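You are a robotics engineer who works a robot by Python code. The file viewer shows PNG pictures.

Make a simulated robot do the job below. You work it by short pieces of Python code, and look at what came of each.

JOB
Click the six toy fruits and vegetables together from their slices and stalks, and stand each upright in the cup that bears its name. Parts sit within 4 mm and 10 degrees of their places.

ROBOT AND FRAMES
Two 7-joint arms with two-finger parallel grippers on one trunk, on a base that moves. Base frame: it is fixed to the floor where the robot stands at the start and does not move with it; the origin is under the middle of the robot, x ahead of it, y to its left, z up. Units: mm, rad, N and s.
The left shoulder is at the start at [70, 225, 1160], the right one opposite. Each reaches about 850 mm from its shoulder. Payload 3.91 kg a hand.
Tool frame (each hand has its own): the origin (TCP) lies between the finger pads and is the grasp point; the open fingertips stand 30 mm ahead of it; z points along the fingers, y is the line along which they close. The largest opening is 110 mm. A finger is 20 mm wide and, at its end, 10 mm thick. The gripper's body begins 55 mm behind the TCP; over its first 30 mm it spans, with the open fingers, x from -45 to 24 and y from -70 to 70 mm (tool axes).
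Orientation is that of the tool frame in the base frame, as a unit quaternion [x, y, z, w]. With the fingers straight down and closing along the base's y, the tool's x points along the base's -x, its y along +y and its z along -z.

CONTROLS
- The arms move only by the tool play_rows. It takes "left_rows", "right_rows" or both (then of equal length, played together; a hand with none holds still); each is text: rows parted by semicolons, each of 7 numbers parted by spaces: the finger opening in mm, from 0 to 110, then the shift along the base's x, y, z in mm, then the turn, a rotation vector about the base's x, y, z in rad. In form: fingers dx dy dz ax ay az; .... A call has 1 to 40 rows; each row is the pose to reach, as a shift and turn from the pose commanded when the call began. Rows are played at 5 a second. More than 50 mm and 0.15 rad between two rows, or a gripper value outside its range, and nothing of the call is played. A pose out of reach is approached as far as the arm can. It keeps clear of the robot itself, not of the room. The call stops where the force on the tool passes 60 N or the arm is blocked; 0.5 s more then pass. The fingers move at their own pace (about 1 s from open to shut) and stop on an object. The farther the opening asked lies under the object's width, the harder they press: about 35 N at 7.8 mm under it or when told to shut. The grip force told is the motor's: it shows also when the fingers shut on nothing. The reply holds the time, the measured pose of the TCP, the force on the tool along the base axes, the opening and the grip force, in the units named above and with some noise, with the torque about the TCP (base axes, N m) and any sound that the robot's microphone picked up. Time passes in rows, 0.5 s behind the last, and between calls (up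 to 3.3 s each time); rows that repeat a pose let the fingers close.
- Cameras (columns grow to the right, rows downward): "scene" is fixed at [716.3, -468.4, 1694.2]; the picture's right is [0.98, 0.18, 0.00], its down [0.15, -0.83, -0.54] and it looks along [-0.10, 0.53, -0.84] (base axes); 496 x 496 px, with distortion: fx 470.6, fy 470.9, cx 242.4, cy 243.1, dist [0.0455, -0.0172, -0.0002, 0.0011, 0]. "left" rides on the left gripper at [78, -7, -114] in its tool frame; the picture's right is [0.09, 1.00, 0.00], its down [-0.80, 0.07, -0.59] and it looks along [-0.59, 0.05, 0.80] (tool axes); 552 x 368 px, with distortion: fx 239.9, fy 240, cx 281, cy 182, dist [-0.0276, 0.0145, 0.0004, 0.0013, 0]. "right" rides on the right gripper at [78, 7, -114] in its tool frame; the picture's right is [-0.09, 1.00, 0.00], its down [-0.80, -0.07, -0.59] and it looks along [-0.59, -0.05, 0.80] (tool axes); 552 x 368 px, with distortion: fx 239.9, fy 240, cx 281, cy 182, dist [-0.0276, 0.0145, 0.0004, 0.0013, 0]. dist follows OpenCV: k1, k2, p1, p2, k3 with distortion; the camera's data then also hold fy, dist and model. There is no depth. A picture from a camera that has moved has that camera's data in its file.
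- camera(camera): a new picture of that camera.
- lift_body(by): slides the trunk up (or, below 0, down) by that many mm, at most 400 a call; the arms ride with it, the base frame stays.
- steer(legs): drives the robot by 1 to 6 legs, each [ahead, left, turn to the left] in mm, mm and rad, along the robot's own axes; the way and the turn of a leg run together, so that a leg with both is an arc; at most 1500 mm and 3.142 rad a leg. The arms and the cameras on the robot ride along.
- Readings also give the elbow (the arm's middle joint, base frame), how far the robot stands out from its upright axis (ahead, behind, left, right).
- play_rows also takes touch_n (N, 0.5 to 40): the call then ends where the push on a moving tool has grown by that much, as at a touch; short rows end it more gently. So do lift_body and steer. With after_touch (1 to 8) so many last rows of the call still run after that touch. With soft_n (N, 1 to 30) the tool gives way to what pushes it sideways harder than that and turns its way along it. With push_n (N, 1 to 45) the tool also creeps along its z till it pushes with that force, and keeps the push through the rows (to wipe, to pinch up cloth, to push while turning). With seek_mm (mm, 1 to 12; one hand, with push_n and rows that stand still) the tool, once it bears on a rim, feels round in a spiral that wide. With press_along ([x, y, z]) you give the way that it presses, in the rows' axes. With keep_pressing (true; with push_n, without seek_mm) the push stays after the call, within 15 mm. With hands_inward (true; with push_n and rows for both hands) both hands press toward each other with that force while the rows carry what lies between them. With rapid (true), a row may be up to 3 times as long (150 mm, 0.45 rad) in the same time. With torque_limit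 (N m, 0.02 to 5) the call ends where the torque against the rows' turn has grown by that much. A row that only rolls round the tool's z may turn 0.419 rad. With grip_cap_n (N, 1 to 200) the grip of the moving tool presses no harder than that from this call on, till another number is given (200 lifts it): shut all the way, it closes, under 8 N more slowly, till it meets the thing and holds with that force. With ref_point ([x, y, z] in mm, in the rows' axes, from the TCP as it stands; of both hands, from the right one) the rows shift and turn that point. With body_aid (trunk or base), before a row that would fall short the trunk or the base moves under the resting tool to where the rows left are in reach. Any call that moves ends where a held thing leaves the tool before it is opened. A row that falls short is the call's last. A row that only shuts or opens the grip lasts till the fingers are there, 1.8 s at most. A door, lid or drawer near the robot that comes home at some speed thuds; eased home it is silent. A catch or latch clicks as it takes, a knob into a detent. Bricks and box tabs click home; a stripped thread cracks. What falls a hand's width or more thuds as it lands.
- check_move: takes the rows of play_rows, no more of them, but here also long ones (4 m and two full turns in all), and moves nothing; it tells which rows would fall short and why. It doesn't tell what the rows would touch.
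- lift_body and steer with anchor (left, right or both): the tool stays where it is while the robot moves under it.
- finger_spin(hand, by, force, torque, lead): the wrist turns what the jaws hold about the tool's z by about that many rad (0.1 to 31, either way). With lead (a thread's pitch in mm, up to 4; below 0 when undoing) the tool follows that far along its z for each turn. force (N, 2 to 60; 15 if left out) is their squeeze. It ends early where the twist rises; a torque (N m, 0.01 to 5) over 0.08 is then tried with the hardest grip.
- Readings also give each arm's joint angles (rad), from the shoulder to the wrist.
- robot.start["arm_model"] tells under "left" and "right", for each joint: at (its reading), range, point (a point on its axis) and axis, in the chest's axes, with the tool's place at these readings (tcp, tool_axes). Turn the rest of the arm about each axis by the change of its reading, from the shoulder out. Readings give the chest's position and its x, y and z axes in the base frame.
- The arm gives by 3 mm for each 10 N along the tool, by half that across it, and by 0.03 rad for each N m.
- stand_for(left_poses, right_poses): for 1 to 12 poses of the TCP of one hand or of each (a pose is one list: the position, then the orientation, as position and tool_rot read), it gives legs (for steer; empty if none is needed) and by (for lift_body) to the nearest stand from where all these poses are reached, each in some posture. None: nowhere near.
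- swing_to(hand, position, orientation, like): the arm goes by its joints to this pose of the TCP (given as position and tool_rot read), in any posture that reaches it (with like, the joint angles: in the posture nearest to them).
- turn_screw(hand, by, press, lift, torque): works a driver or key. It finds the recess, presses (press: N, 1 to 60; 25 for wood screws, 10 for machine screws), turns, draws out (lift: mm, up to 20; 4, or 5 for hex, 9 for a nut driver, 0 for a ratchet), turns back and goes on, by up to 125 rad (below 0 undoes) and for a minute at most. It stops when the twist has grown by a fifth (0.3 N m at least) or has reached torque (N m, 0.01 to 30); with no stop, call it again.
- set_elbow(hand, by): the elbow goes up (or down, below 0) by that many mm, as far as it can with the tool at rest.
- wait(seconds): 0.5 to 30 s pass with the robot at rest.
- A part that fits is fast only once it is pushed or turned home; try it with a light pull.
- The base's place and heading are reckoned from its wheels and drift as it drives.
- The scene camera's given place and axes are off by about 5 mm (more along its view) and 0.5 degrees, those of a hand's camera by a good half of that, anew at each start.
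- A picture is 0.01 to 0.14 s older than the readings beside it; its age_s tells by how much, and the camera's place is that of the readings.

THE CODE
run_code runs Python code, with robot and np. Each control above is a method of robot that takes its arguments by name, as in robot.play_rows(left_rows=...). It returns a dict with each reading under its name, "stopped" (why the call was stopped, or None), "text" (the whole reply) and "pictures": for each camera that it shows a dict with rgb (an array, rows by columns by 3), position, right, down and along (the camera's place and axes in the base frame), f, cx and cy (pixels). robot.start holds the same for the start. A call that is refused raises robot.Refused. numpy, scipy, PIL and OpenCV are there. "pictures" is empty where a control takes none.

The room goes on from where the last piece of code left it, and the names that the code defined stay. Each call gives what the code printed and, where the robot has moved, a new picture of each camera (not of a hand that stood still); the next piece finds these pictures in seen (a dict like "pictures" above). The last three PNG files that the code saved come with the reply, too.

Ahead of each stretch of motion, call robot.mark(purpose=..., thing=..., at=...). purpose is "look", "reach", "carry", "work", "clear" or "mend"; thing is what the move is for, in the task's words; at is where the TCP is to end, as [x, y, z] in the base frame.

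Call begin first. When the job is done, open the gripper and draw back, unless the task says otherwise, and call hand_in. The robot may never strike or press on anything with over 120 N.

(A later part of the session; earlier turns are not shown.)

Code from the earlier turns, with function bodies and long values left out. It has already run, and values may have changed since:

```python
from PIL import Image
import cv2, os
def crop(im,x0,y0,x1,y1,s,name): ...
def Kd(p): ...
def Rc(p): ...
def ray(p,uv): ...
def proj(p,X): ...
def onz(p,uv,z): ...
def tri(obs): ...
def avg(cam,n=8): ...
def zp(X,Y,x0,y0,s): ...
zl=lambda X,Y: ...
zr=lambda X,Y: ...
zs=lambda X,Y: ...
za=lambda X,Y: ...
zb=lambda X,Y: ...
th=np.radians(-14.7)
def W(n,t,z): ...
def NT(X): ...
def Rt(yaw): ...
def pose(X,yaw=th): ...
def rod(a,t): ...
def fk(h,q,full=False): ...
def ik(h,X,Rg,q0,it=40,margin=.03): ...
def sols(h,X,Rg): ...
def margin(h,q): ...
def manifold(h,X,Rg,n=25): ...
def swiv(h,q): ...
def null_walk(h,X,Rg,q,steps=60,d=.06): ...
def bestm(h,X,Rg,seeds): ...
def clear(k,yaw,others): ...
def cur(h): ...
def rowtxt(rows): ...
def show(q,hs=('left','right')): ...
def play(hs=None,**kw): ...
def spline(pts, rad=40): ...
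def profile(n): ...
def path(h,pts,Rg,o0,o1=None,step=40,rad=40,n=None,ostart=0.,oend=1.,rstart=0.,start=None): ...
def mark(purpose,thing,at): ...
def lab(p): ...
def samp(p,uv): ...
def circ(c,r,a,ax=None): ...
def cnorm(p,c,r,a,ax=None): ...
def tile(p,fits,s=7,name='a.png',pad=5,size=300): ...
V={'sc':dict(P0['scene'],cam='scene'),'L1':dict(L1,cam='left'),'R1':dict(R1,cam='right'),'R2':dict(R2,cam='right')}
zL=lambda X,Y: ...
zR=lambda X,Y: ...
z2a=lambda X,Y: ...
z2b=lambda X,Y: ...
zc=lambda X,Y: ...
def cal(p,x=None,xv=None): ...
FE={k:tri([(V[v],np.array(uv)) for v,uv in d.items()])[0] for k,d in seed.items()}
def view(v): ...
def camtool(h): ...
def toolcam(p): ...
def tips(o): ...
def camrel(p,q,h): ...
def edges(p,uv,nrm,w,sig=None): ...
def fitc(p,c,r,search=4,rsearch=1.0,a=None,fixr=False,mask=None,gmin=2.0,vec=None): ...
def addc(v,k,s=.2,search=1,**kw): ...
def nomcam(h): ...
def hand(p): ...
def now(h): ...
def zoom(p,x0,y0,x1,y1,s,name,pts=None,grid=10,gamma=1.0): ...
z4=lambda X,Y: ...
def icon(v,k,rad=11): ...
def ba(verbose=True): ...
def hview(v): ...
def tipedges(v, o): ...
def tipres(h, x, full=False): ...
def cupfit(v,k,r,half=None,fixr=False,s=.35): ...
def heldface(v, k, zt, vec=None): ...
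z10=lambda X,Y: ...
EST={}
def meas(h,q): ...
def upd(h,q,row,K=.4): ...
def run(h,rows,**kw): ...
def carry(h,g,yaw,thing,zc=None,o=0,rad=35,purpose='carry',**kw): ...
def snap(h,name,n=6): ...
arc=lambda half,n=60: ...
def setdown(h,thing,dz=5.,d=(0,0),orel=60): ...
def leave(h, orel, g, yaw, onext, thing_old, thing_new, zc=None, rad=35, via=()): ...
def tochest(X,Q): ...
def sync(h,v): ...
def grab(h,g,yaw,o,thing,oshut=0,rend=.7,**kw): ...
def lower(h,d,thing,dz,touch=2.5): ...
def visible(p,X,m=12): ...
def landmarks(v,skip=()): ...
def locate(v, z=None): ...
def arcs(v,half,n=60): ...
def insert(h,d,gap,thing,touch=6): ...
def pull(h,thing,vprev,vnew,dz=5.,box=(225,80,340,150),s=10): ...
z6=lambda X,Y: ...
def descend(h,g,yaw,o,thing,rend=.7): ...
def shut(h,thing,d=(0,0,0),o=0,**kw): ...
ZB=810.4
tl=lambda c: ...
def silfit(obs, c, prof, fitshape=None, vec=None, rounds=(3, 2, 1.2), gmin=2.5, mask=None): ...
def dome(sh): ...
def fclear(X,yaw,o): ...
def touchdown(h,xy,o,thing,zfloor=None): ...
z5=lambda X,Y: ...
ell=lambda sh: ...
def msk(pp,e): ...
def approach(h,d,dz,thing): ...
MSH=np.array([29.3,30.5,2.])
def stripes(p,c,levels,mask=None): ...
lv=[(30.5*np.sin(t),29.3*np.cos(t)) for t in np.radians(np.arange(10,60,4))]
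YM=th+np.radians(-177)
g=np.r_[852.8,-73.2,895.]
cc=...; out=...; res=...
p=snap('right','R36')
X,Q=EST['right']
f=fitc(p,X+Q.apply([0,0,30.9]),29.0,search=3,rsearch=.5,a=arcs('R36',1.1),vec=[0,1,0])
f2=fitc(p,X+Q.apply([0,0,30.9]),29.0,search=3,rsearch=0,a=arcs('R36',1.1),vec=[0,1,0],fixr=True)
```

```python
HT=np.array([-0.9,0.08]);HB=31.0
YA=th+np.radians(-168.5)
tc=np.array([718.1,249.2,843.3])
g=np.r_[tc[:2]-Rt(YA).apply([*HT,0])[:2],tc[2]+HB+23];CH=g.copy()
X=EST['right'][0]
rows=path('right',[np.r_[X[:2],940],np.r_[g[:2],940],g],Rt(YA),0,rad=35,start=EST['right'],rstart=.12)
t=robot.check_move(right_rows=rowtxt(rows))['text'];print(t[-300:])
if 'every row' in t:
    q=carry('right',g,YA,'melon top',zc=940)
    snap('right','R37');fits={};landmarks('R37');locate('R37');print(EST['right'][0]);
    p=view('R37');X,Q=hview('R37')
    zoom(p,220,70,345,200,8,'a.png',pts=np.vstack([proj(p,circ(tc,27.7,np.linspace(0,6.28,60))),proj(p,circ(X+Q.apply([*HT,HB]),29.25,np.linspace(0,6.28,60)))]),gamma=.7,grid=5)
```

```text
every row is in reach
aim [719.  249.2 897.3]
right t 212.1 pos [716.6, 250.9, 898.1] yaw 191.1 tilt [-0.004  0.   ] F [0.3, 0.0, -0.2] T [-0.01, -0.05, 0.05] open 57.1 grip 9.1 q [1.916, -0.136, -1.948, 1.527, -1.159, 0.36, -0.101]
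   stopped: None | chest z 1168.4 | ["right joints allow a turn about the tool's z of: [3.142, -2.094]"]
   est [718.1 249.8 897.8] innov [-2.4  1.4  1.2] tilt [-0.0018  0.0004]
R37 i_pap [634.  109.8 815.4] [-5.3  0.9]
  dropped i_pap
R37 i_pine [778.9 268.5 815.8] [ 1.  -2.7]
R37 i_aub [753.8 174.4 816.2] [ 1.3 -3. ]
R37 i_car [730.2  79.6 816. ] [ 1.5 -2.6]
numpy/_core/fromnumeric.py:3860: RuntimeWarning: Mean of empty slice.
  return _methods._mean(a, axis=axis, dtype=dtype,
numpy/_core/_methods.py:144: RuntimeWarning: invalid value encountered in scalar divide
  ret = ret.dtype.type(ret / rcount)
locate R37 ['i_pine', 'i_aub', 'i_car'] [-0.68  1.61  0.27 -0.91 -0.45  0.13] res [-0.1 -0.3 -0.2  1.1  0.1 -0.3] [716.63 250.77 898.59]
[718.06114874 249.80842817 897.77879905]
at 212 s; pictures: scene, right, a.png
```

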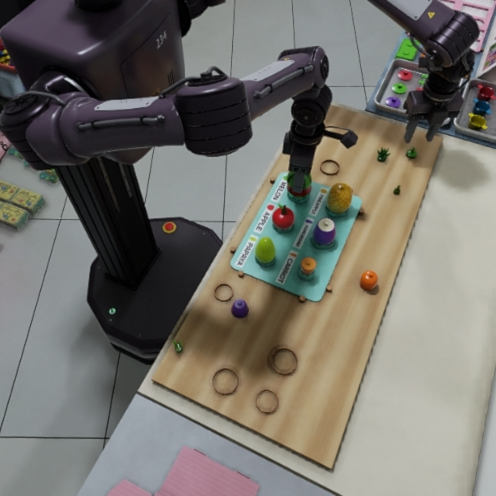

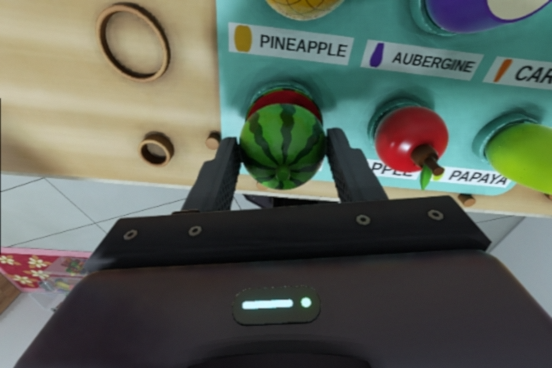

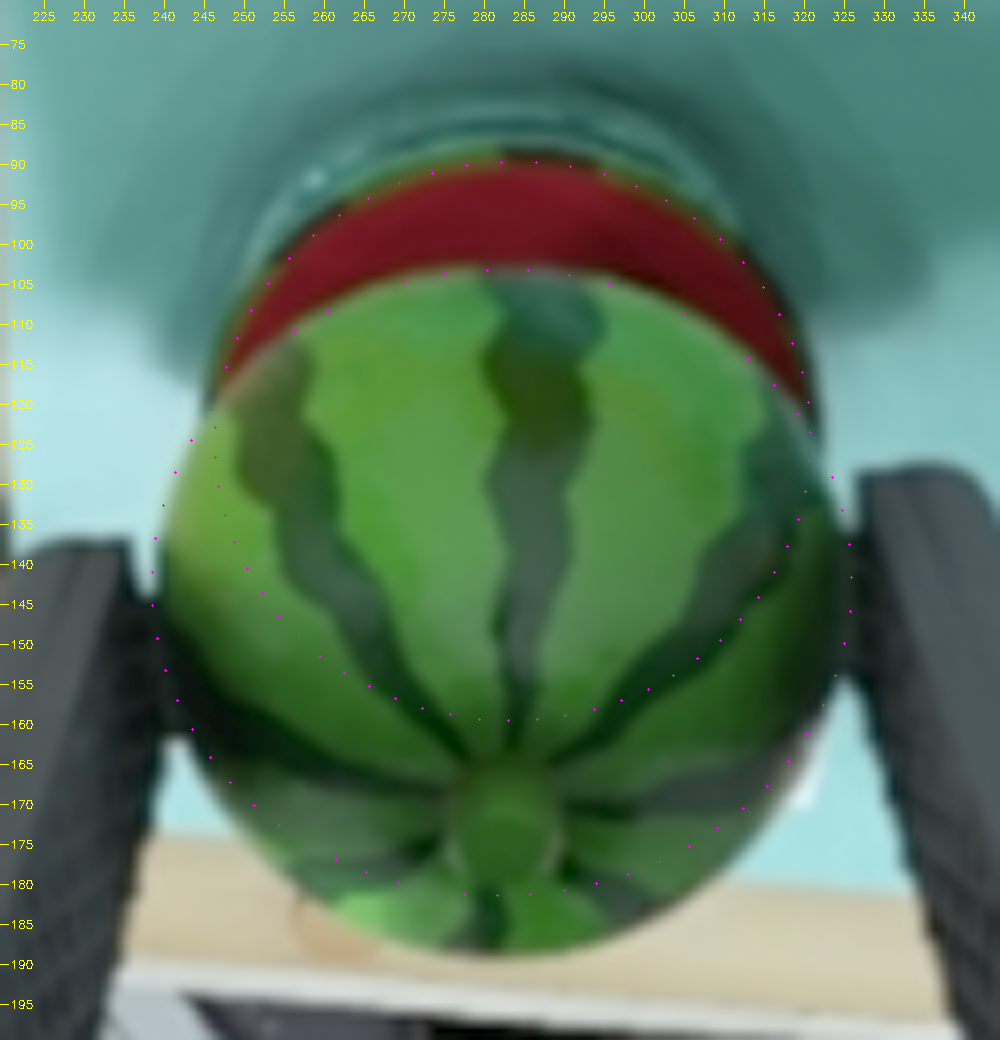

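```python
sync('right','R37');p=view('R37');X,Q=EST['right']
ft=fitc(p,tc,27.7,search=1,rsearch=0,a=arcs('R37',1.2),vec=[0,-1,0]);print('target',tl(ft['c']).round(2),ft['r'],ft['res'])
ft2=fitc(p,tc,27.7,search=1,rsearch=0,a=arcs('R37',1.2),vec=[0,-1,0],fixr=True);print('target',tl(ft2['c']).round(2),ft2['c'],ft2['res'])
fb=fitc(p,X+Q.apply([*HT,HB]),29.25,search=1,rsearch=0,a=arcs('R37',.95),vec=[0,1,0]);print('held',tl(fb['c']).round(2),fb['r'],fb['res'])
fb2=fitc(p,X+Q.apply([*HT,HB]),29.0,search=1,rsearch=0,a=arcs('R37',.95),vec=[0,1,0],fixr=True);print('held',tl(fb2['c']).round(2),fb2['res'])
# outer rim of the bottom, and the held dome's whole outline
fo=fitc(p,tc,29.2,search=0,rsearch=0,a=arcs('R37',1.35),vec=[0,0,-1]);print('outer',tl(fo['c']).round(2),fo['r'],fo['res'])
cc,sh,res,out=silfit([p],X+Q.apply([*HT,HB]),dome,MSH,vec=None,rounds=(2,1.2),mask=lambda pp,e:(e[:,1]<135)|(e[:,1]>163));print('sil',tl(cc).round(2),sh,res)
tile(None,{'t':(p,ft),'b':(p,fb),'o':(p,fo),'s':out[0]},size=370);print(CH,X)
```

```text
target [ 1.48  1.31 55.29] 27.88349592581672 0.12457805774593157
target [ 1.71  1.31 55.29] [718.11516399 249.40414223 843.3       ] 0.1440868189728107
held [-0.19  0.25 31.  ] 29.028316082920764 0.14238760780754978
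held [-0.16  0.26 31.  ] 0.13910062953825736
outer [ 2.18  1.42 55.29] 28.86778912845519 0.11287702711079095
sil [ 0.39  0.15 31.  ] [28.48279189 33.65168535  1.8559132 ] 0.15233320134359474
[719.00306241 249.22963591 897.3       ] [716.62600567 250.77382128 898.59427784]
at 212 s; pictures: a.png
```

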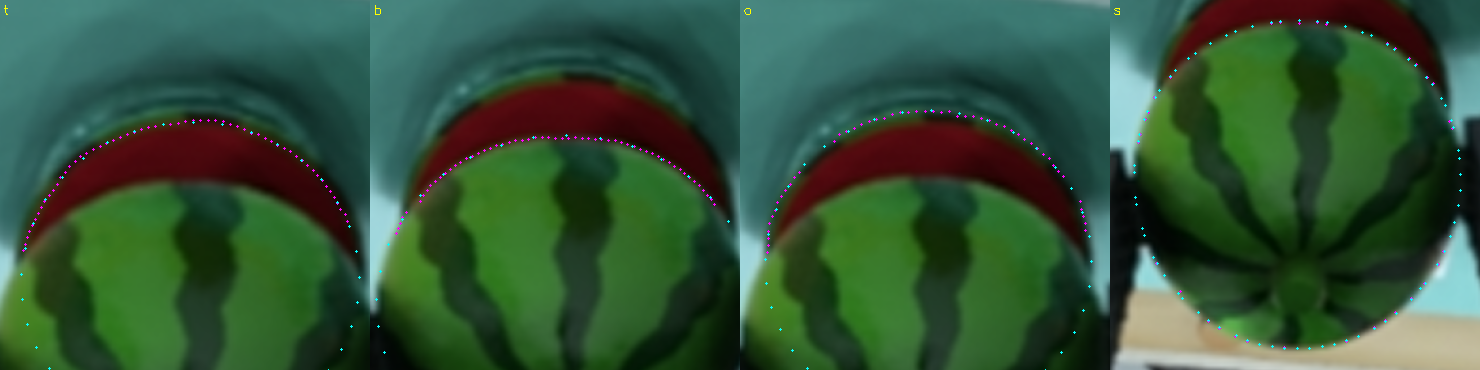

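```python
d=Q.apply([2.05,1.07,0])[:2]+.2*(X-CH)[:2];print(d);CH=CH+[*d,-13]
q=approach('right',d,13,'melon top')
snap('right','R38');fits={};landmarks('R38',skip=('i_pap','d1','d5'));locate('R38');sync('right','R38')
p=view('R38');X,Q=EST['right']
ft2=fitc(p,ft2['c'],27.7,search=1,rsearch=0,a=arcs('R38',.9),vec=[0,-1,0],fixr=True);print('target',tl(ft2['c']).round(2),ft2['c'],ft2['res'])
fb2=fitc(p,X+Q.apply([-.16,.25,HB]),29.0,search=0,rsearch=0,a=arcs('R38',.7),vec=[0,1,0],fixr=True);print('held',tl(fb2['c']).round(2),fb2['res'])
print('map',tl(np.array([718.115,249.4,843.3])).round(2),CH,X)
tile(None,{'t':(p,ft2),'b':(p,fb2)},size=500)
```

```text
[ 1.5090845  -0.87823448]
right t 213.0 pos [719.4, 250.1, 885.2] yaw 191.1 tilt [-0.002  0.002] F [1.2, -0.3, -0.6] T [0.0, 0.0, 0.01] open 57.1 grip 9.4 q [1.888, -0.145, -1.969, 1.508, -1.141, 0.34, -0.11]
   stopped: None | chest z 1168.4 | ["right joints allow a turn about the tool's z of: [3.142, -1.92]"]
   est [718.8 249.6 885.7] innov [ 1.7 -0.6  0.2] tilt [-0.0032  0.0008]
R38 i_pine [776.2 269.4 815.8] [0.8 2. ]
R38 i_aub [750.6 174.5 816.2] [0.8 1.7]
R38 i_car [726.9  78.8 816. ] [0.8 2.1]
locate R38 ['i_pine', 'i_aub', 'i_car'] [-0.44 -1.17  0.01  0.64 -0.25 -0.79] res [ 0.  -0.2 -0.1  0.6 -0.  -0.5] [719.89 249.97 884.91]
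target [-0.9   1.14 41.61] [718.82154838 248.93914546 843.3       ] 0.14690941886706835
held [-0.65  1.29 31.  ] 0.19083004386490787
map [-1.64  0.72 41.61] [720.51214691 248.35140143 884.3       ] [719.89133359 249.96841963 884.90952728]
at 213 s; pictures: scene, right, a.png
```

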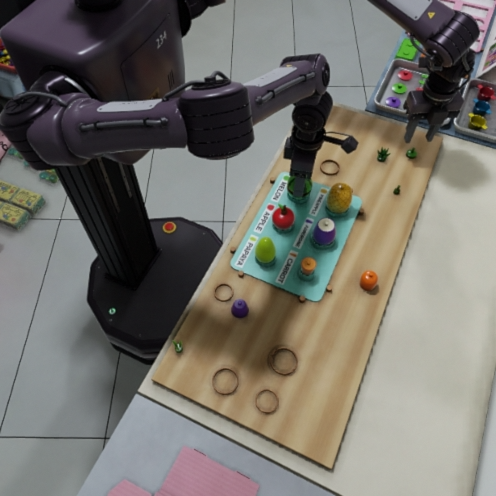

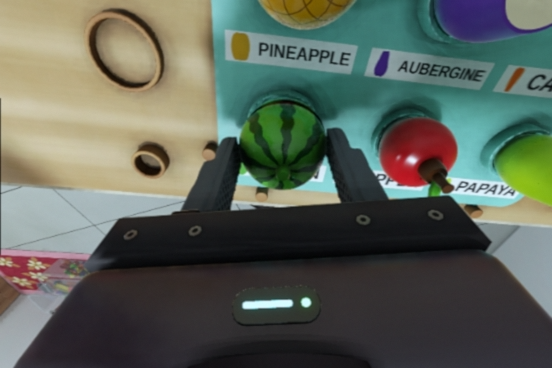

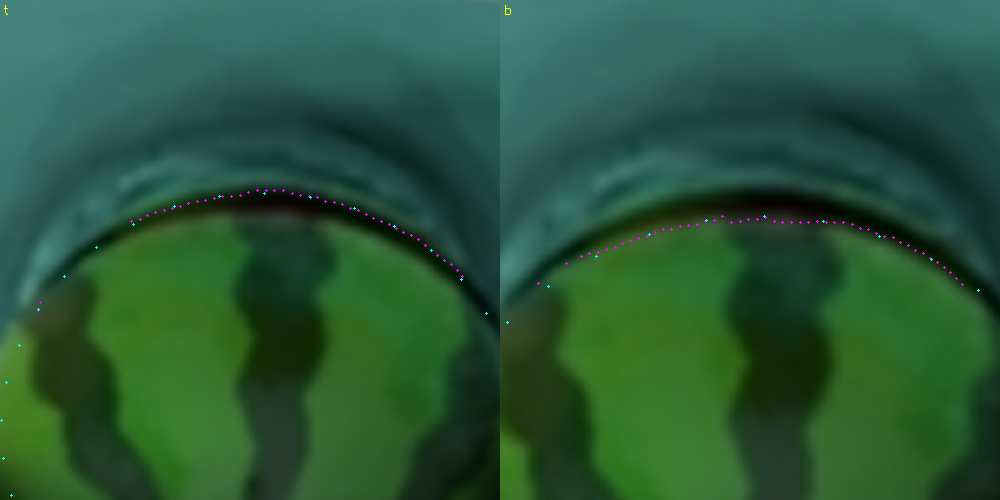

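```python
d=np.array([-1.25,-0.25])
q=insert('right',d,10.6,'melon top',touch=6)
p=snap('right','R39')
```

```text
right t 214.8 pos [719.4, 249.0, 875.6] yaw 191.1 tilt [-0.002  0.002] F [0.3, 0.4, 0.3] T [0.05, -0.03, -0.01] open 57.1 grip 9.2 q [1.871, -0.143, -1.981, 1.51, -1.131, 0.323, -0.11]
   stopped: stopped in row 7 (right hand): the force on the tool changed by as much as was asked; the commanded pose now lies on the row's line, as far along as the tool got | chest z 1168.3 | ["right joints allow a turn about the tool's z of: [3.142, -2.094]", 'heard: snap', "stopped in row 7 (right hand): the force on the tool changed by as much as was asked; the commanded pose now lies on the row's line, as far along as the tool got"]
   est [719.  249.  875.3] innov [ 0.9 -1.7  7. ] tilt [-0.0023  0.0014]
gap left 1.0 SNAP
at 215 s; pictures: scene, right
```

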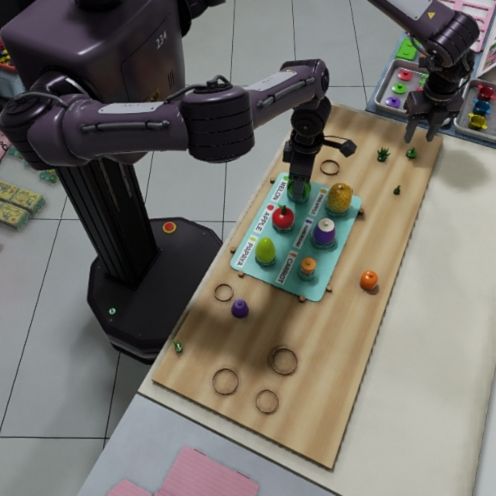

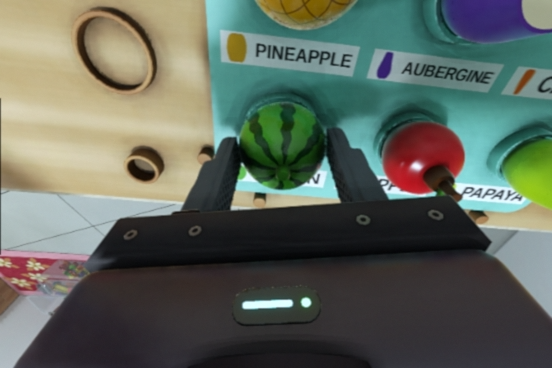

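```python
q=pull('right','melon top','R39','R40',box=(225,80,340,150),s=8)
views=[view(v) for v in ('R34','R35','R36','L8','L31')]
def barrel(sh):
    r0,r1,zm,hh,pw=sh
    lo=[(zm*t,r0+(r1-r0)*np.sin(t*np.pi/2*.999)) for t in np.linspace(0,1,7)[:-1]]
    pw=max(pw,1.);t=np.linspace(0,np.pi/2,10)
    return lo+[(zm+(hh-zm)*np.sin(a)**(2/pw),r1*max(np.cos(a),0)**(2/pw)) for a in t]
c=tri([(view('R35'),np.array([62.,177.])),(view('R34'),np.array([120.,131.]))]);print(c)
c,sh,res,out=silfit(views,[892,42,ZB],barrel,[15.2,18.5,28,44,2.3],vec=[0,.7,.7][:0] or [0,-.8,-.6],rounds=(6,4,2,1.2),mask=lambda pp,e:e[:,1]<215);print(c,sh,res)
tile(None,out,name='b.png')
```

```text
right t 215.5 pos [716.9, 247.7, 881.2] yaw 191.1 tilt [-0.002  0.002] F [0.3, 0.4, 0.6] T [0.03, -0.01, -0.01] open 56.7 grip 9.4 q [1.88, -0.14, -1.972, 1.518, -1.138, 0.328, -0.106]
   stopped: None | chest z 1168.4 | ["right joints allow a turn about the tool's z of: [3.142, -2.094]"]
   est [718.4 248.5 880.5] innov [-1.4 -1.4  0.5] tilt [-0.0025  0.0018]
(array([892.29824952,  30.92772342, 857.56431916]), [array([-1.1, -0.8]), array([0.7, 0.6])])
[889.81658545  38.37444668 810.4       ] [14.48305141 16.25220555 19.05156968 38.42036087  3.87450526] 0.37811616661479164
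at 216 s; pictures: scene, right, a.png, b.png
```

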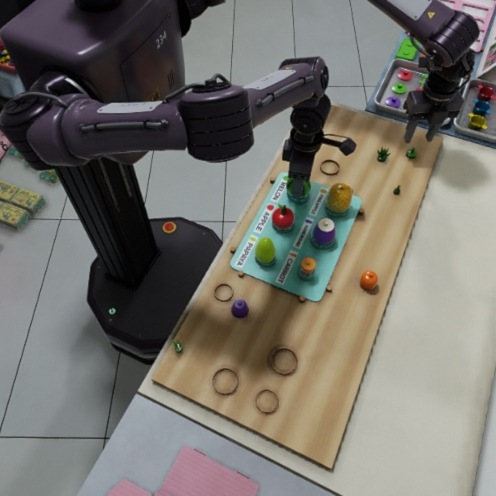

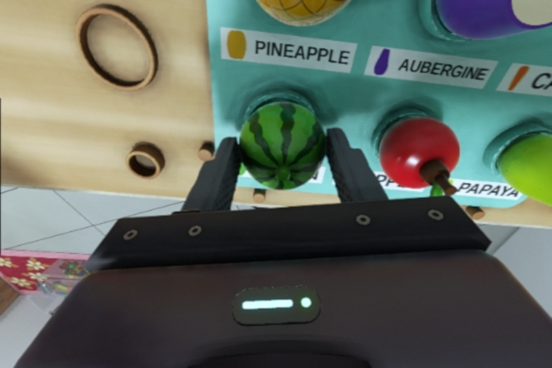

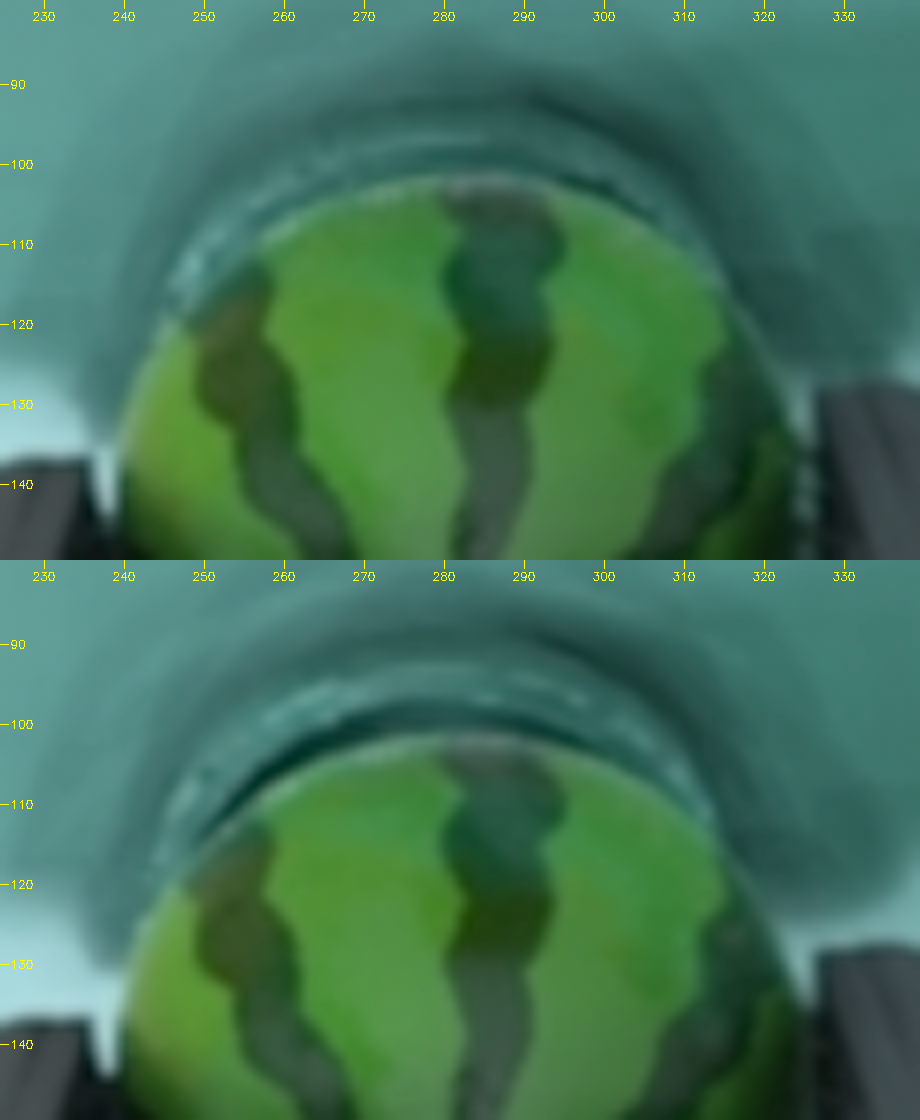

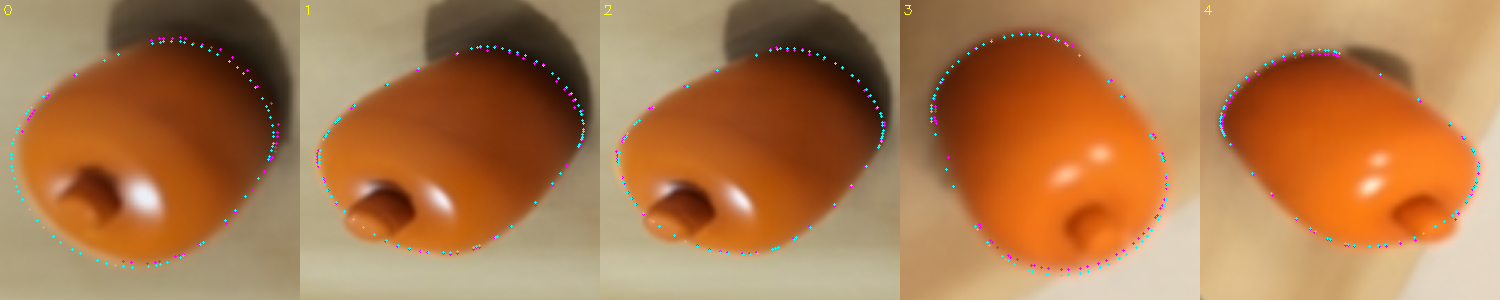

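```python
FE['carrot_top']=c.copy();CSH=sh.copy()
setdown('right','melon',dz=5.,d=(0,0))
YC=YA
g=np.r_[FE['carrot_top'][:2],900.]
q=leave('right',70,g,YC,50,'melon','carrot top',zc=942)
p=snap('right','R41');X,Q=EST['right']
fits={};landmarks('R41');locate('R41');p=view('R41');X,Q=hview('R41')
cc,sh,res,out=silfit([p],FE['carrot_top'],lambda s:barrel(CSH),None,vec=[0,-.8,-.6],rounds=(5,3,2,1.2));print(cc,res,tl(cc))
f=fitc(p,cc,14.6,search=2,rsearch=.5,a=arcs('R41',1.3),vec=[0,-.8,-.6]);print(f['c'],f['r'],f['res'],tl(f['c']))
out['b']=(p,f);tile(None,out,size=450)
```

```text
right t 216.2 pos [717.5, 249.2, 876.8] yaw 191.1 tilt [-0.004  0.002] F [0.5, -0.3, -0.3] T [-0.01, 0.05, -0.05] open 56.9 grip 9.8 q [1.871, -0.147, -1.977, 1.508, -1.134, 0.323, -0.108]
   stopped: None | chest z 1168.4 | ["right joints allow a turn about the tool's z of: [3.142, -2.094]"]
   est [718.3 248.8 875.8] innov [-0.5  0.9  0.7] tilt [-0.0031  0.0021]
right t 217.1 pos [717.2, 248.7, 876.5] yaw 191.4 tilt [0.    0.002] F [-0.4, 0.0, 0.6] T [0.01, 0.0, 0.04] open 70.0 grip 0.1 q [1.871, -0.143, -1.977, 1.513, -1.133, 0.318, -0.106]
   stopped: None | chest z 1168.4 | ["right joints allow a turn about the tool's z of: [3.142, -2.094]"]
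   est [718.2 248.7 875.9] innov [-0.2 -0.3  0.3] tilt [-0.0017  0.0019]
aim [889.8  38.4 900. ]
right t 221.3 pos [887.3, 37.0, 900.5] yaw 191.6 tilt [0.006 0.004] F [-0.1, -0.1, 0.4] T [0.0, -0.03, -0.02] open 54.7 grip 0.0 q [1.829, -0.072, -2.327, 0.827, -1.119, 0.696, -0.813]
   stopped: None | chest z 1167.7 | ["right joints allow a turn about the tool's z of: [4.189, -2.443]"]
   est [889.2  37.8 900.2] innov [-1.6 -1.6  0.6] tilt [0.0023 0.0012]
R41 d8 [867.9 224.5 821.3] 5.6 0.08 90
locate R41 ['d8'] [ 0.46 -0.31  0.34  0.26  0.66  0.25] res [ 0.2 -0.1] [889.17  37.19 899.76]
[890.0327974   38.70804434 810.4       ] 0.15513557302293712 [ 0.56252696 -1.5063726  89.3631722 ]
[889.22623521  38.49914839 810.4       ] 15.316041089519743 0.11018461668979077 [-0.23141666 -1.2537282  89.36107025]
at 221 s; pictures: scene, right, a.png
```

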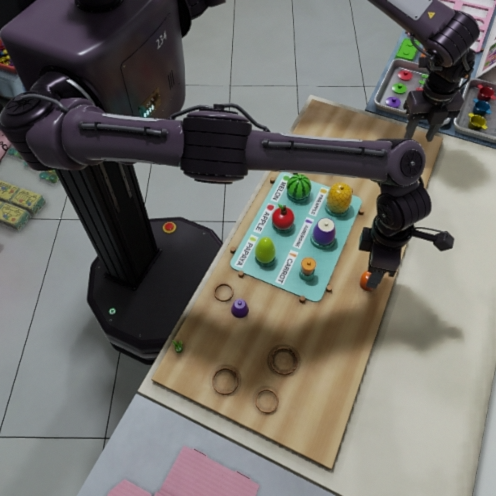

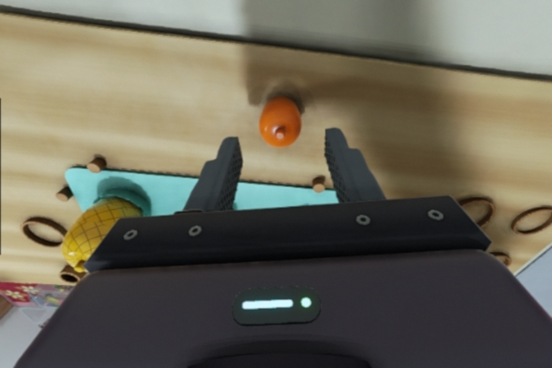

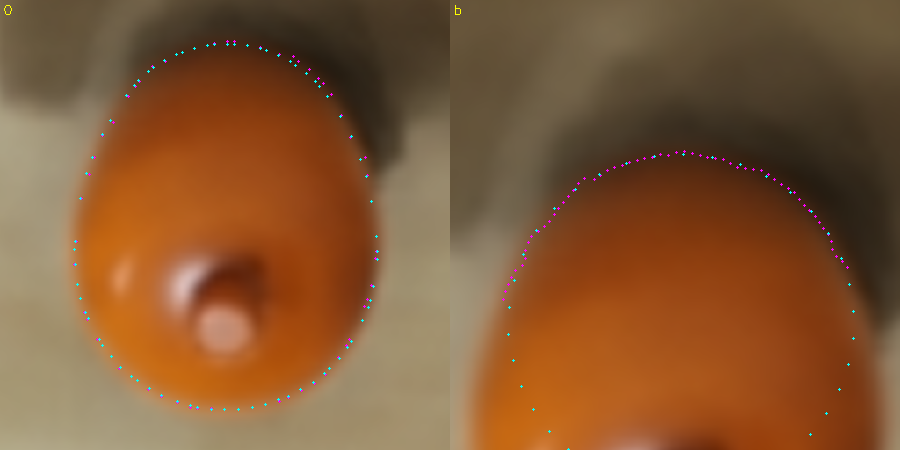

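```python
sync('right','R41')
g=np.r_[889.7,38.5,ZB+30.9+8]
q=descend('right',g,YC,50,'carrot top')
p=snap('right','R42');X,Q=EST['right']
cc,sh,res,out=silfit([p],np.r_[g[:2],ZB],lambda s:barrel(CSH),None,vec=[0,-.8,-.6],rounds=(5,3,2,1.2));print(cc,res,tl(cc))
f=fitc(p,cc,15.,search=2,rsearch=.5,a=arcs('R42',1.3),vec=[0,-.8,-.6]);print(f['c'],f['r'],f['res'],tl(f['c']))
out['b']=(p,f);tile(None,out,size=450)
```

```text
aim [889.7  38.5 849.3]
right t 222.8 pos [888.3, 39.0, 848.9] yaw 191.6 tilt [0. 0.] F [0.1, -0.2, 0.5] T [0.0, -0.02, -0.03] open 52.1 grip 0.0 q [1.682, -0.099, -2.288, 0.709, -1.129, 0.607, -0.871]
   stopped: None | chest z 1170.7 | ["right joints allow a turn about the tool's z of: [4.363, -2.443]"]
   est [889.2  38.8 849.2] innov [-1.2  0.7 -0.3] tilt [ 0.0002 -0.0001]
[891.06178719  37.76535947 810.4       ] 0.3837271998600258 [ 1.87195671  0.8970661  38.76455169]
[889.84102285  37.80766319 810.4       ] 15.359392708733603 0.2383744694606995 [ 0.65070279  0.92143768 38.76431568]
at 223 s; pictures: scene, right, a.png
```

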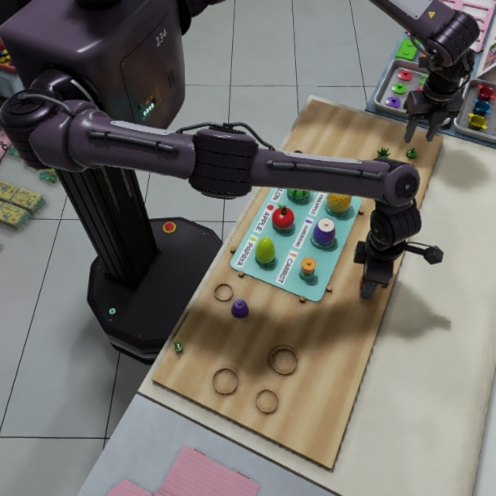

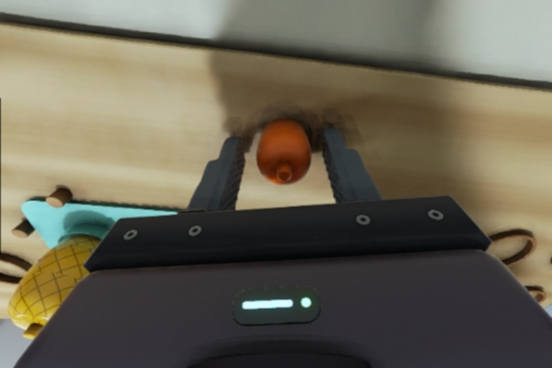

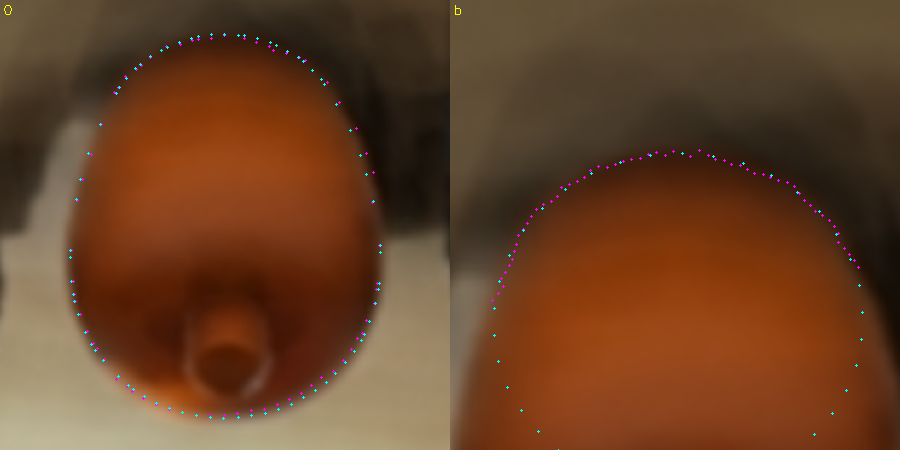

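```python
d=Q.apply([0.9,0.9,0]);d[2]=0
q=shut('right','carrot top',d=d,grip_cap_n=18)
p=snap('right','R43');X,Q=EST['right']
f=fitc(p,np.r_[X[:2],ZB],15.,search=2,rsearch=.5,a=arcs('R43',1.2),vec=[0,-.8,-.6]);print(f['c'],f['r'],f['res'],tl(f['c']))
a=zoom(V['R42'],245,105,320,195,8,None,gamma=.65,grid=5);b=zoom(p,245,105,320,195,8,None,gamma=.65,grid=5,pts=proj(p,circ(f['c'],f['r'],np.linspace(0,6.28,40))));Image.fromarray(np.hstack([a,b])).save('a.png')
```

```text
right t 223.8 pos [890.0, 39.2, 849.1] yaw 191.7 tilt [-0.004 -0.002] F [-0.3, -0.2, 0.6] T [-0.05, 0.0, 0.0] open 33.2 grip 4.0 q [1.679, -0.112, -2.3, 0.689, -1.131, 0.623, -0.878]
   stopped: None | chest z 1170.7 | ["right joints allow a turn about the tool's z of: [4.363, -2.269]"]
   est [890.1  38.3 849.3] innov [0.2 1.1 0.2] tilt [-0.0012 -0.0009]
[890.02704053  37.97443653 810.4       ] 15.345668273806607 0.16293733424313211 [-0.05858008  0.26227266 38.85047491]
at 224 s; pictures: scene, right, a.png
```

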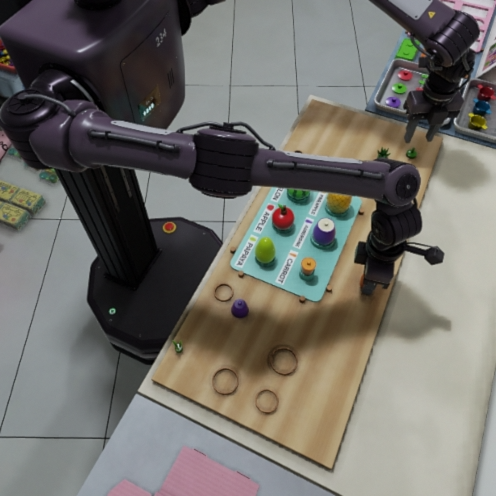

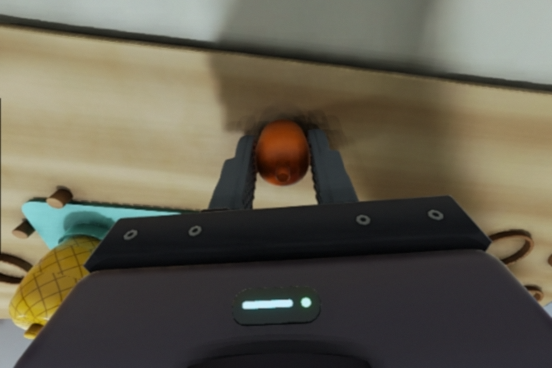

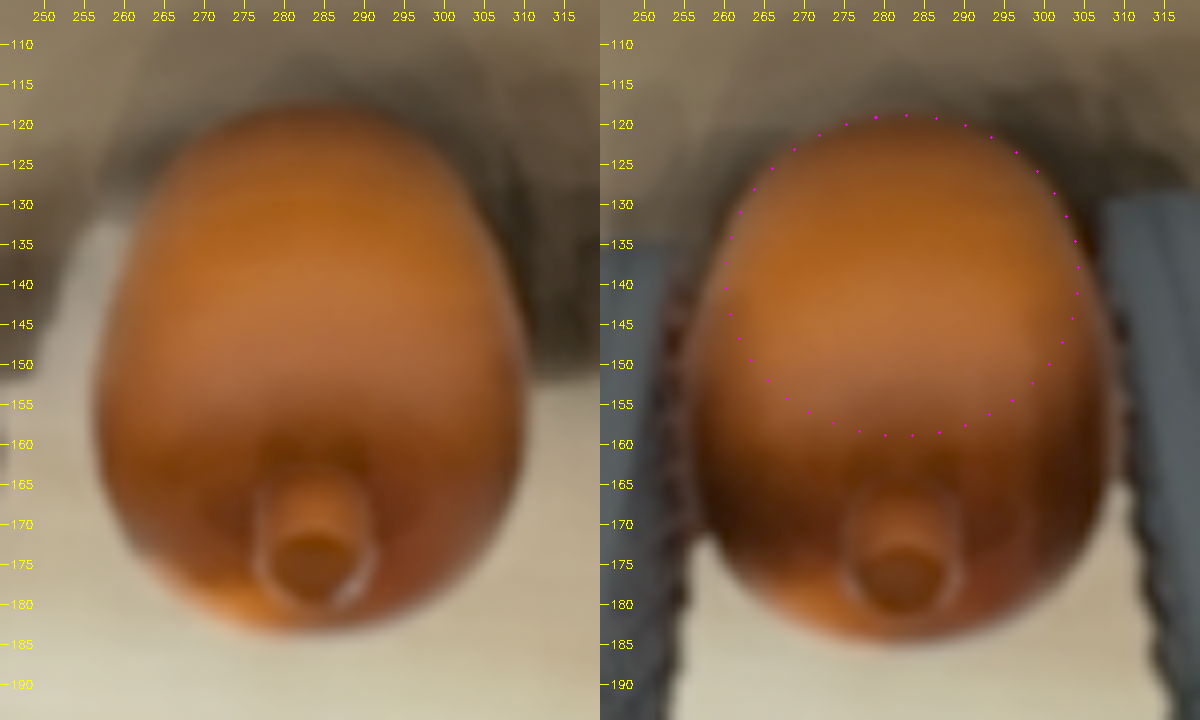

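```python
r_=robot.camera(camera='right');print(r_.get('right_grasp_force'),r_.get('right_opening'),[k for k in r_])
gf=r_.get('right_grasp_force')
HT=np.array([0.1,0.2]);HB=38.85
tc=np.array([762.1,36.5,861.1])
g=np.r_[tc[:2]-Rt(YC).apply([*HT,0])[:2],tc[2]+HB+23];CH=g.copy()
if gf is not None and gf>12:
    q=carry('right',g,YC,'carrot top',zc=930)
    snap('right','R44');fits={};landmarks('R44');locate('R44');print(EST['right'][0]);
    p=view('R44');X,Q=hview('R44')
    zoom(p,240,90,325,195,9,'a.png',pts=np.vstack([proj(p,circ(tc,13.3,np.linspace(0,6.28,40))),proj(p,circ(X+Q.apply([*HT,HB]),15.2,np.linspace(0,6.28,40)))]),gamma=.7,grid=5)
```

```text
None None ['stopped', 'text', 'taken', 'pictures']
at 224 s; pictures: none, as the robot has not moved
```

```python
q=carry('right',g,YC,'carrot top',zc=930)
snap('right','R44');fits={};landmarks('R44');locate('R44');print(EST['right'][0]);
p=view('R44');X,Q=hview('R44')
zoom(p,240,90,325,195,9,'a.png',pts=np.vstack([proj(p,circ(tc,13.3,np.linspace(0,6.28,40))),proj(p,circ(X+Q.apply([*HT,HB]),15.2,np.linspace(0,6.28,40)))]),gamma=.7,grid=5)
```

```text
aim [762.   36.7 923. ]
right t 225.7 pos [760.3, 37.3, 924.0] yaw 191.4 tilt [0. 0.] F [-0.3, 0.3, -0.5] T [0.02, 0.02, -0.03] open 32.0 grip 16.1 q [1.93, 0.375, -2.012, 1.6, -1.253, 0.321, -0.571]
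   stopped: None | chest z 1170.7 | ["right joints allow a turn about the tool's z of: [3.665, -2.618]"]
   est [761.5  36.9 923.1] innov [-1.2  0.4  0.4] tilt [0.0002 0.0005]
R44 i_pine [779.6 269.9 815.8] [-2.  -2.1]
R44 i_aub [753.1 174.7 816.2] [-0.2 -1.2]
R44 d2 [760.  -24.6 821.5] 5.89 0.11 90
R44 d4 [812.5  10.  821.1] 5.91 0.13 90
locate R44 ['i_pine', 'i_aub', 'd2', 'd4'] [-0.23 -0.04  0.51 -0.39  3.26 -6.31] res [ 1.6  0.8 -2.   0.4 -1.5  0.1  1.2 -2. ] [761.2   36.73 922.7 ]
[761.53456643  36.8786254  923.09956723]
at 226 s; pictures: scene, right, a.png
```

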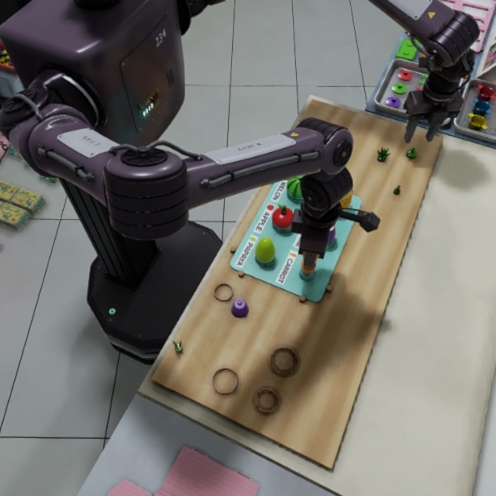

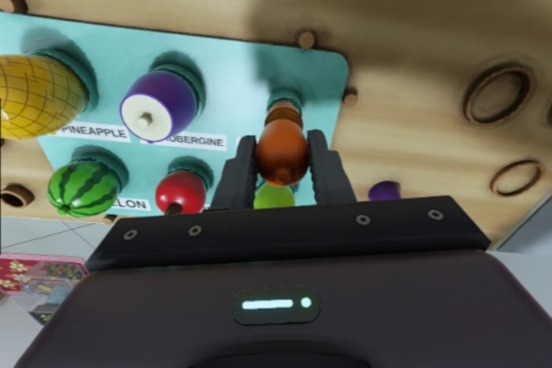

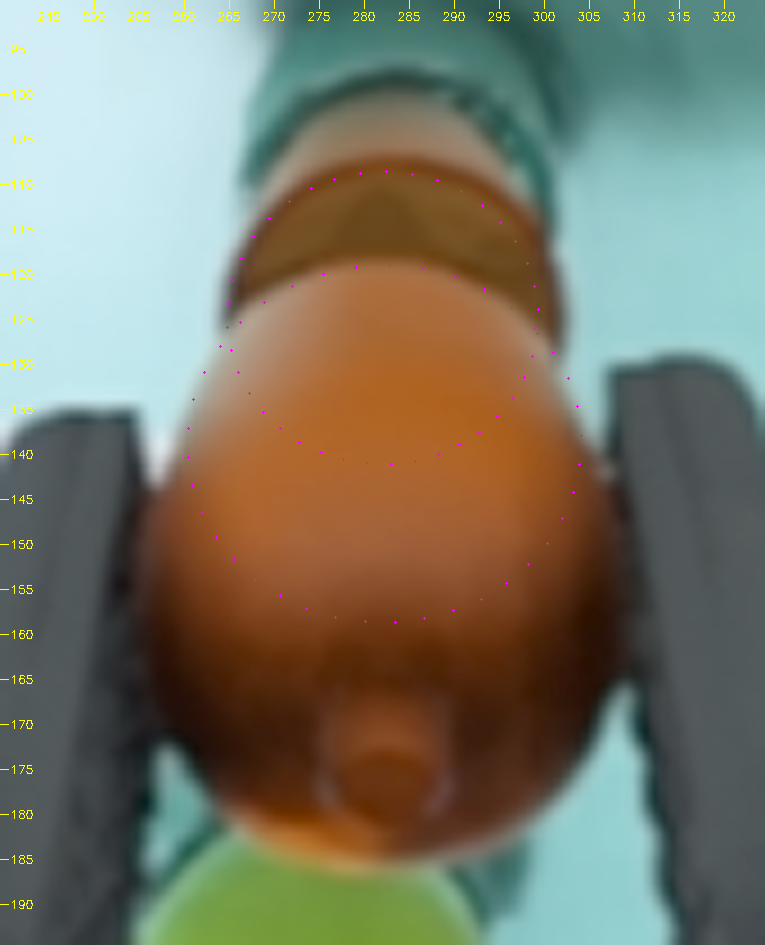

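```python
sync('right','R44');p=view('R44');X,Q=EST['right']
ft=fitc(p,tc,13.3,search=1,rsearch=0,a=arcs('R44',1.25),vec=[0,1,0]);print('flesh',tl(ft['c']).round(2),ft['r'],ft['res'])
fo=fitc(p,tc+[0,-.5,0],14.7,search=0,rsearch=0,a=arcs('R44',1.5),vec=[1,0,0]);print('outer',tl(fo['c']).round(2),fo['c'],fo['r'],fo['res'])
fb=fitc(p,X+Q.apply([*HT,HB]),15.2,search=1,rsearch=0,a=arcs('R44',1.0),vec=[-1,0,0]);print('held',tl(fb['c']).round(2),fb['r'],fb['res'])
for r_ in (14.4,14.7,15.0):
    a=fitc(p,fo['c'],r_,search=0,rsearch=0,a=arcs('R44',1.4),vec=[1,0,0],fixr=True);b=fitc(p,fb['c'],r_,search=1,rsearch=0,a=arcs('R44',1.0),vec=[-1,0,0],fixr=True)
    print(r_,tl(a['c']).round(2),round(a['res'],2),tl(b['c']).round(2),round(b['res'],2))
print('peg of held',tl(onz(p,np.array([282.4,177.3]),X[2]-HB+45.5)))
tile(None,{'t':(p,ft),'o':(p,fo),'b':(p,fb)},size=450);print(CH,X)
```

```text
flesh [ 0.96  1.23 61.6 ] 12.877597169060133 0.12856333995961491
outer [ 0.78  1.27 61.6 ] [761.91243453  35.52633727 861.1       ] 14.744003001477669 0.05668519420940359
held [ 0.16 -0.08 38.85] 15.44637108623414 0.07766166370883944
14.4 [ 1.19  1.25 61.59] 0.08 [1.290e+00 2.000e-02 3.885e+01] 0.1
14.7 [ 0.83  1.28 61.59] 0.06 [9.700e-01 2.000e-02 3.885e+01] 0.11
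15.0 [ 0.47  1.34 61.59] 0.08 [ 6.500e-01 -1.000e-02  3.885e+01] 0.08
peg of held [ 0.52019013  0.02993414 -6.65011322]
[762.01132022  36.7052703  922.95      ] [761.20095107  36.73073513 922.6970994 ]
at 226 s; pictures: a.png
```

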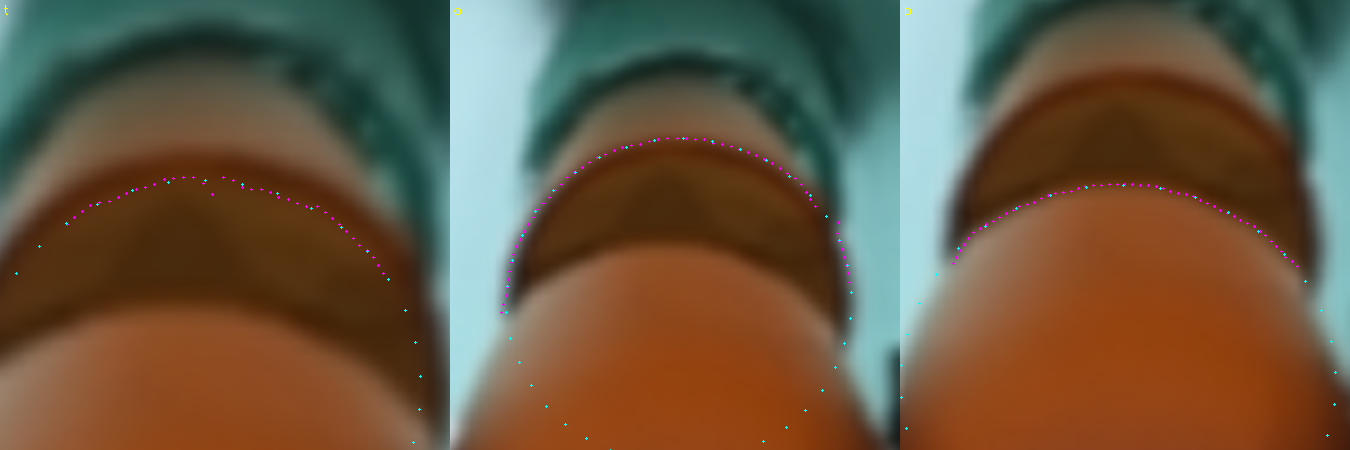

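```python
d=Q.apply([0.2,1.28,0])[:2]+.4*(X-CH)[:2];print(d)
q=insert('right',d,22.75,'carrot top',touch=6)
p=snap('right','R45');zoom(p,240,90,325,195,7,'a.png',gamma=.7,grid=5)
```

```text
[-0.18762273 -1.27812939]
right t 228.4 pos [762.3, 35.2, 900.8] yaw 191.4 tilt [ 0.002 -0.002] F [-0.8, 0.0, -0.6] T [0.0, 0.01, -0.03] open 32.0 grip 16.5 q [1.906, 0.365, -2.054, 1.595, -1.203, 0.297, -0.562]
   stopped: stopped in row 10 (right hand): the force on the tool changed by as much as was asked; the commanded pose now lies on the row's line, as far along as the tool got | chest z 1170.8 | ["right joints allow a turn about the tool's z of: [3.665, -2.618]", 'heard: snap', "stopped in row 10 (right hand): the force on the tool changed by as much as was asked; the commanded pose now lies on the row's line, as far along as the tool got"]
   est [761.5  35.4 900.7] innov [ 1.1 -0.2  4.8] tilt [ 0.0007 -0.    ]
gap left 0.8 SNAP
at 228 s; pictures: scene, right, a.png
```

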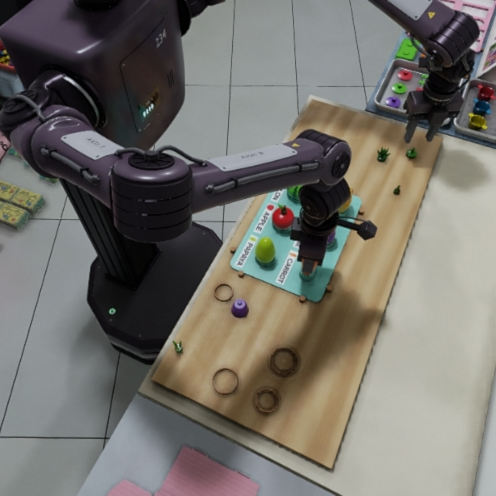

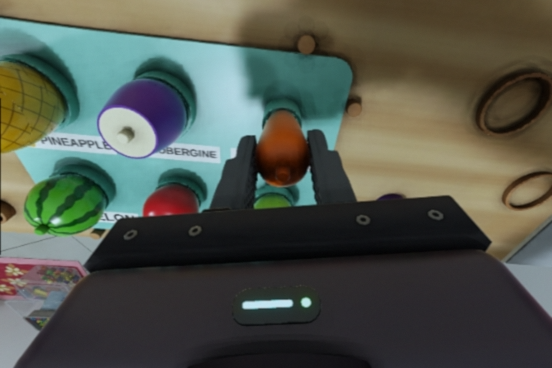

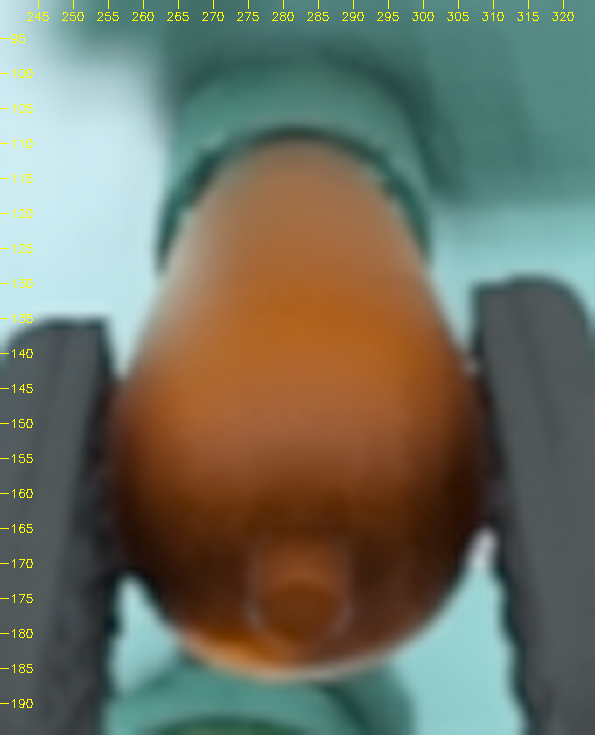

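```python
q=pull('right','carrot top','R45','R46',box=(235,85,330,150),s=8)
ims=[]
for nm,c in (('aub',np.array([636.6,-68.5,828.])),('cs',np.array([538,-171,825.]))):
    for v in V:
        if v.startswith('sc') or v[0]!='R': continue
        p=view(v);uv=proj(p,c);d=(c-p['position'])@p['along']
        if 50<d<330 and 15<uv[0]<537 and 15<uv[1]<195:
            hw=int(30*240/d);M=np.array([[100/hw,0,100-100/hw*uv[0]],[0,100/hw,100-100/hw*uv[1]]]);im=cv2.warpAffine(p['rgb'],M,(200,200),flags=cv2.INTER_CUBIC)
            cv2.putText(im,v+nm,(3,14),0,.45,(255,255,0),1);ims.append(im)
print(len(ims))
while len(ims)%7: ims.append(np.zeros_like(ims[0]))
Image.fromarray(np.vstack([np.hstack(ims[i:i+7]) for i in range(0,len(ims),7)])).save('b.png')
```

```text
right t 229.6 pos [761.4, 36.3, 905.5] yaw 191.4 tilt [ 0.002 -0.002] F [0.1, 0.5, -0.6] T [-0.03, -0.03, -0.01] open 32.0 grip 16.2 q [1.915, 0.367, -2.049, 1.593, -1.211, 0.305, -0.565]
   stopped: None | chest z 1170.9 | ["right joints allow a turn about the tool's z of: [3.665, -2.618]"]
   est [761.5  35.5 905.5] innov [ 0.1  0.3 -0.4] tilt [ 0.0011 -0.0006]
6
at 230 s; pictures: scene, right, a.png, b.png
```

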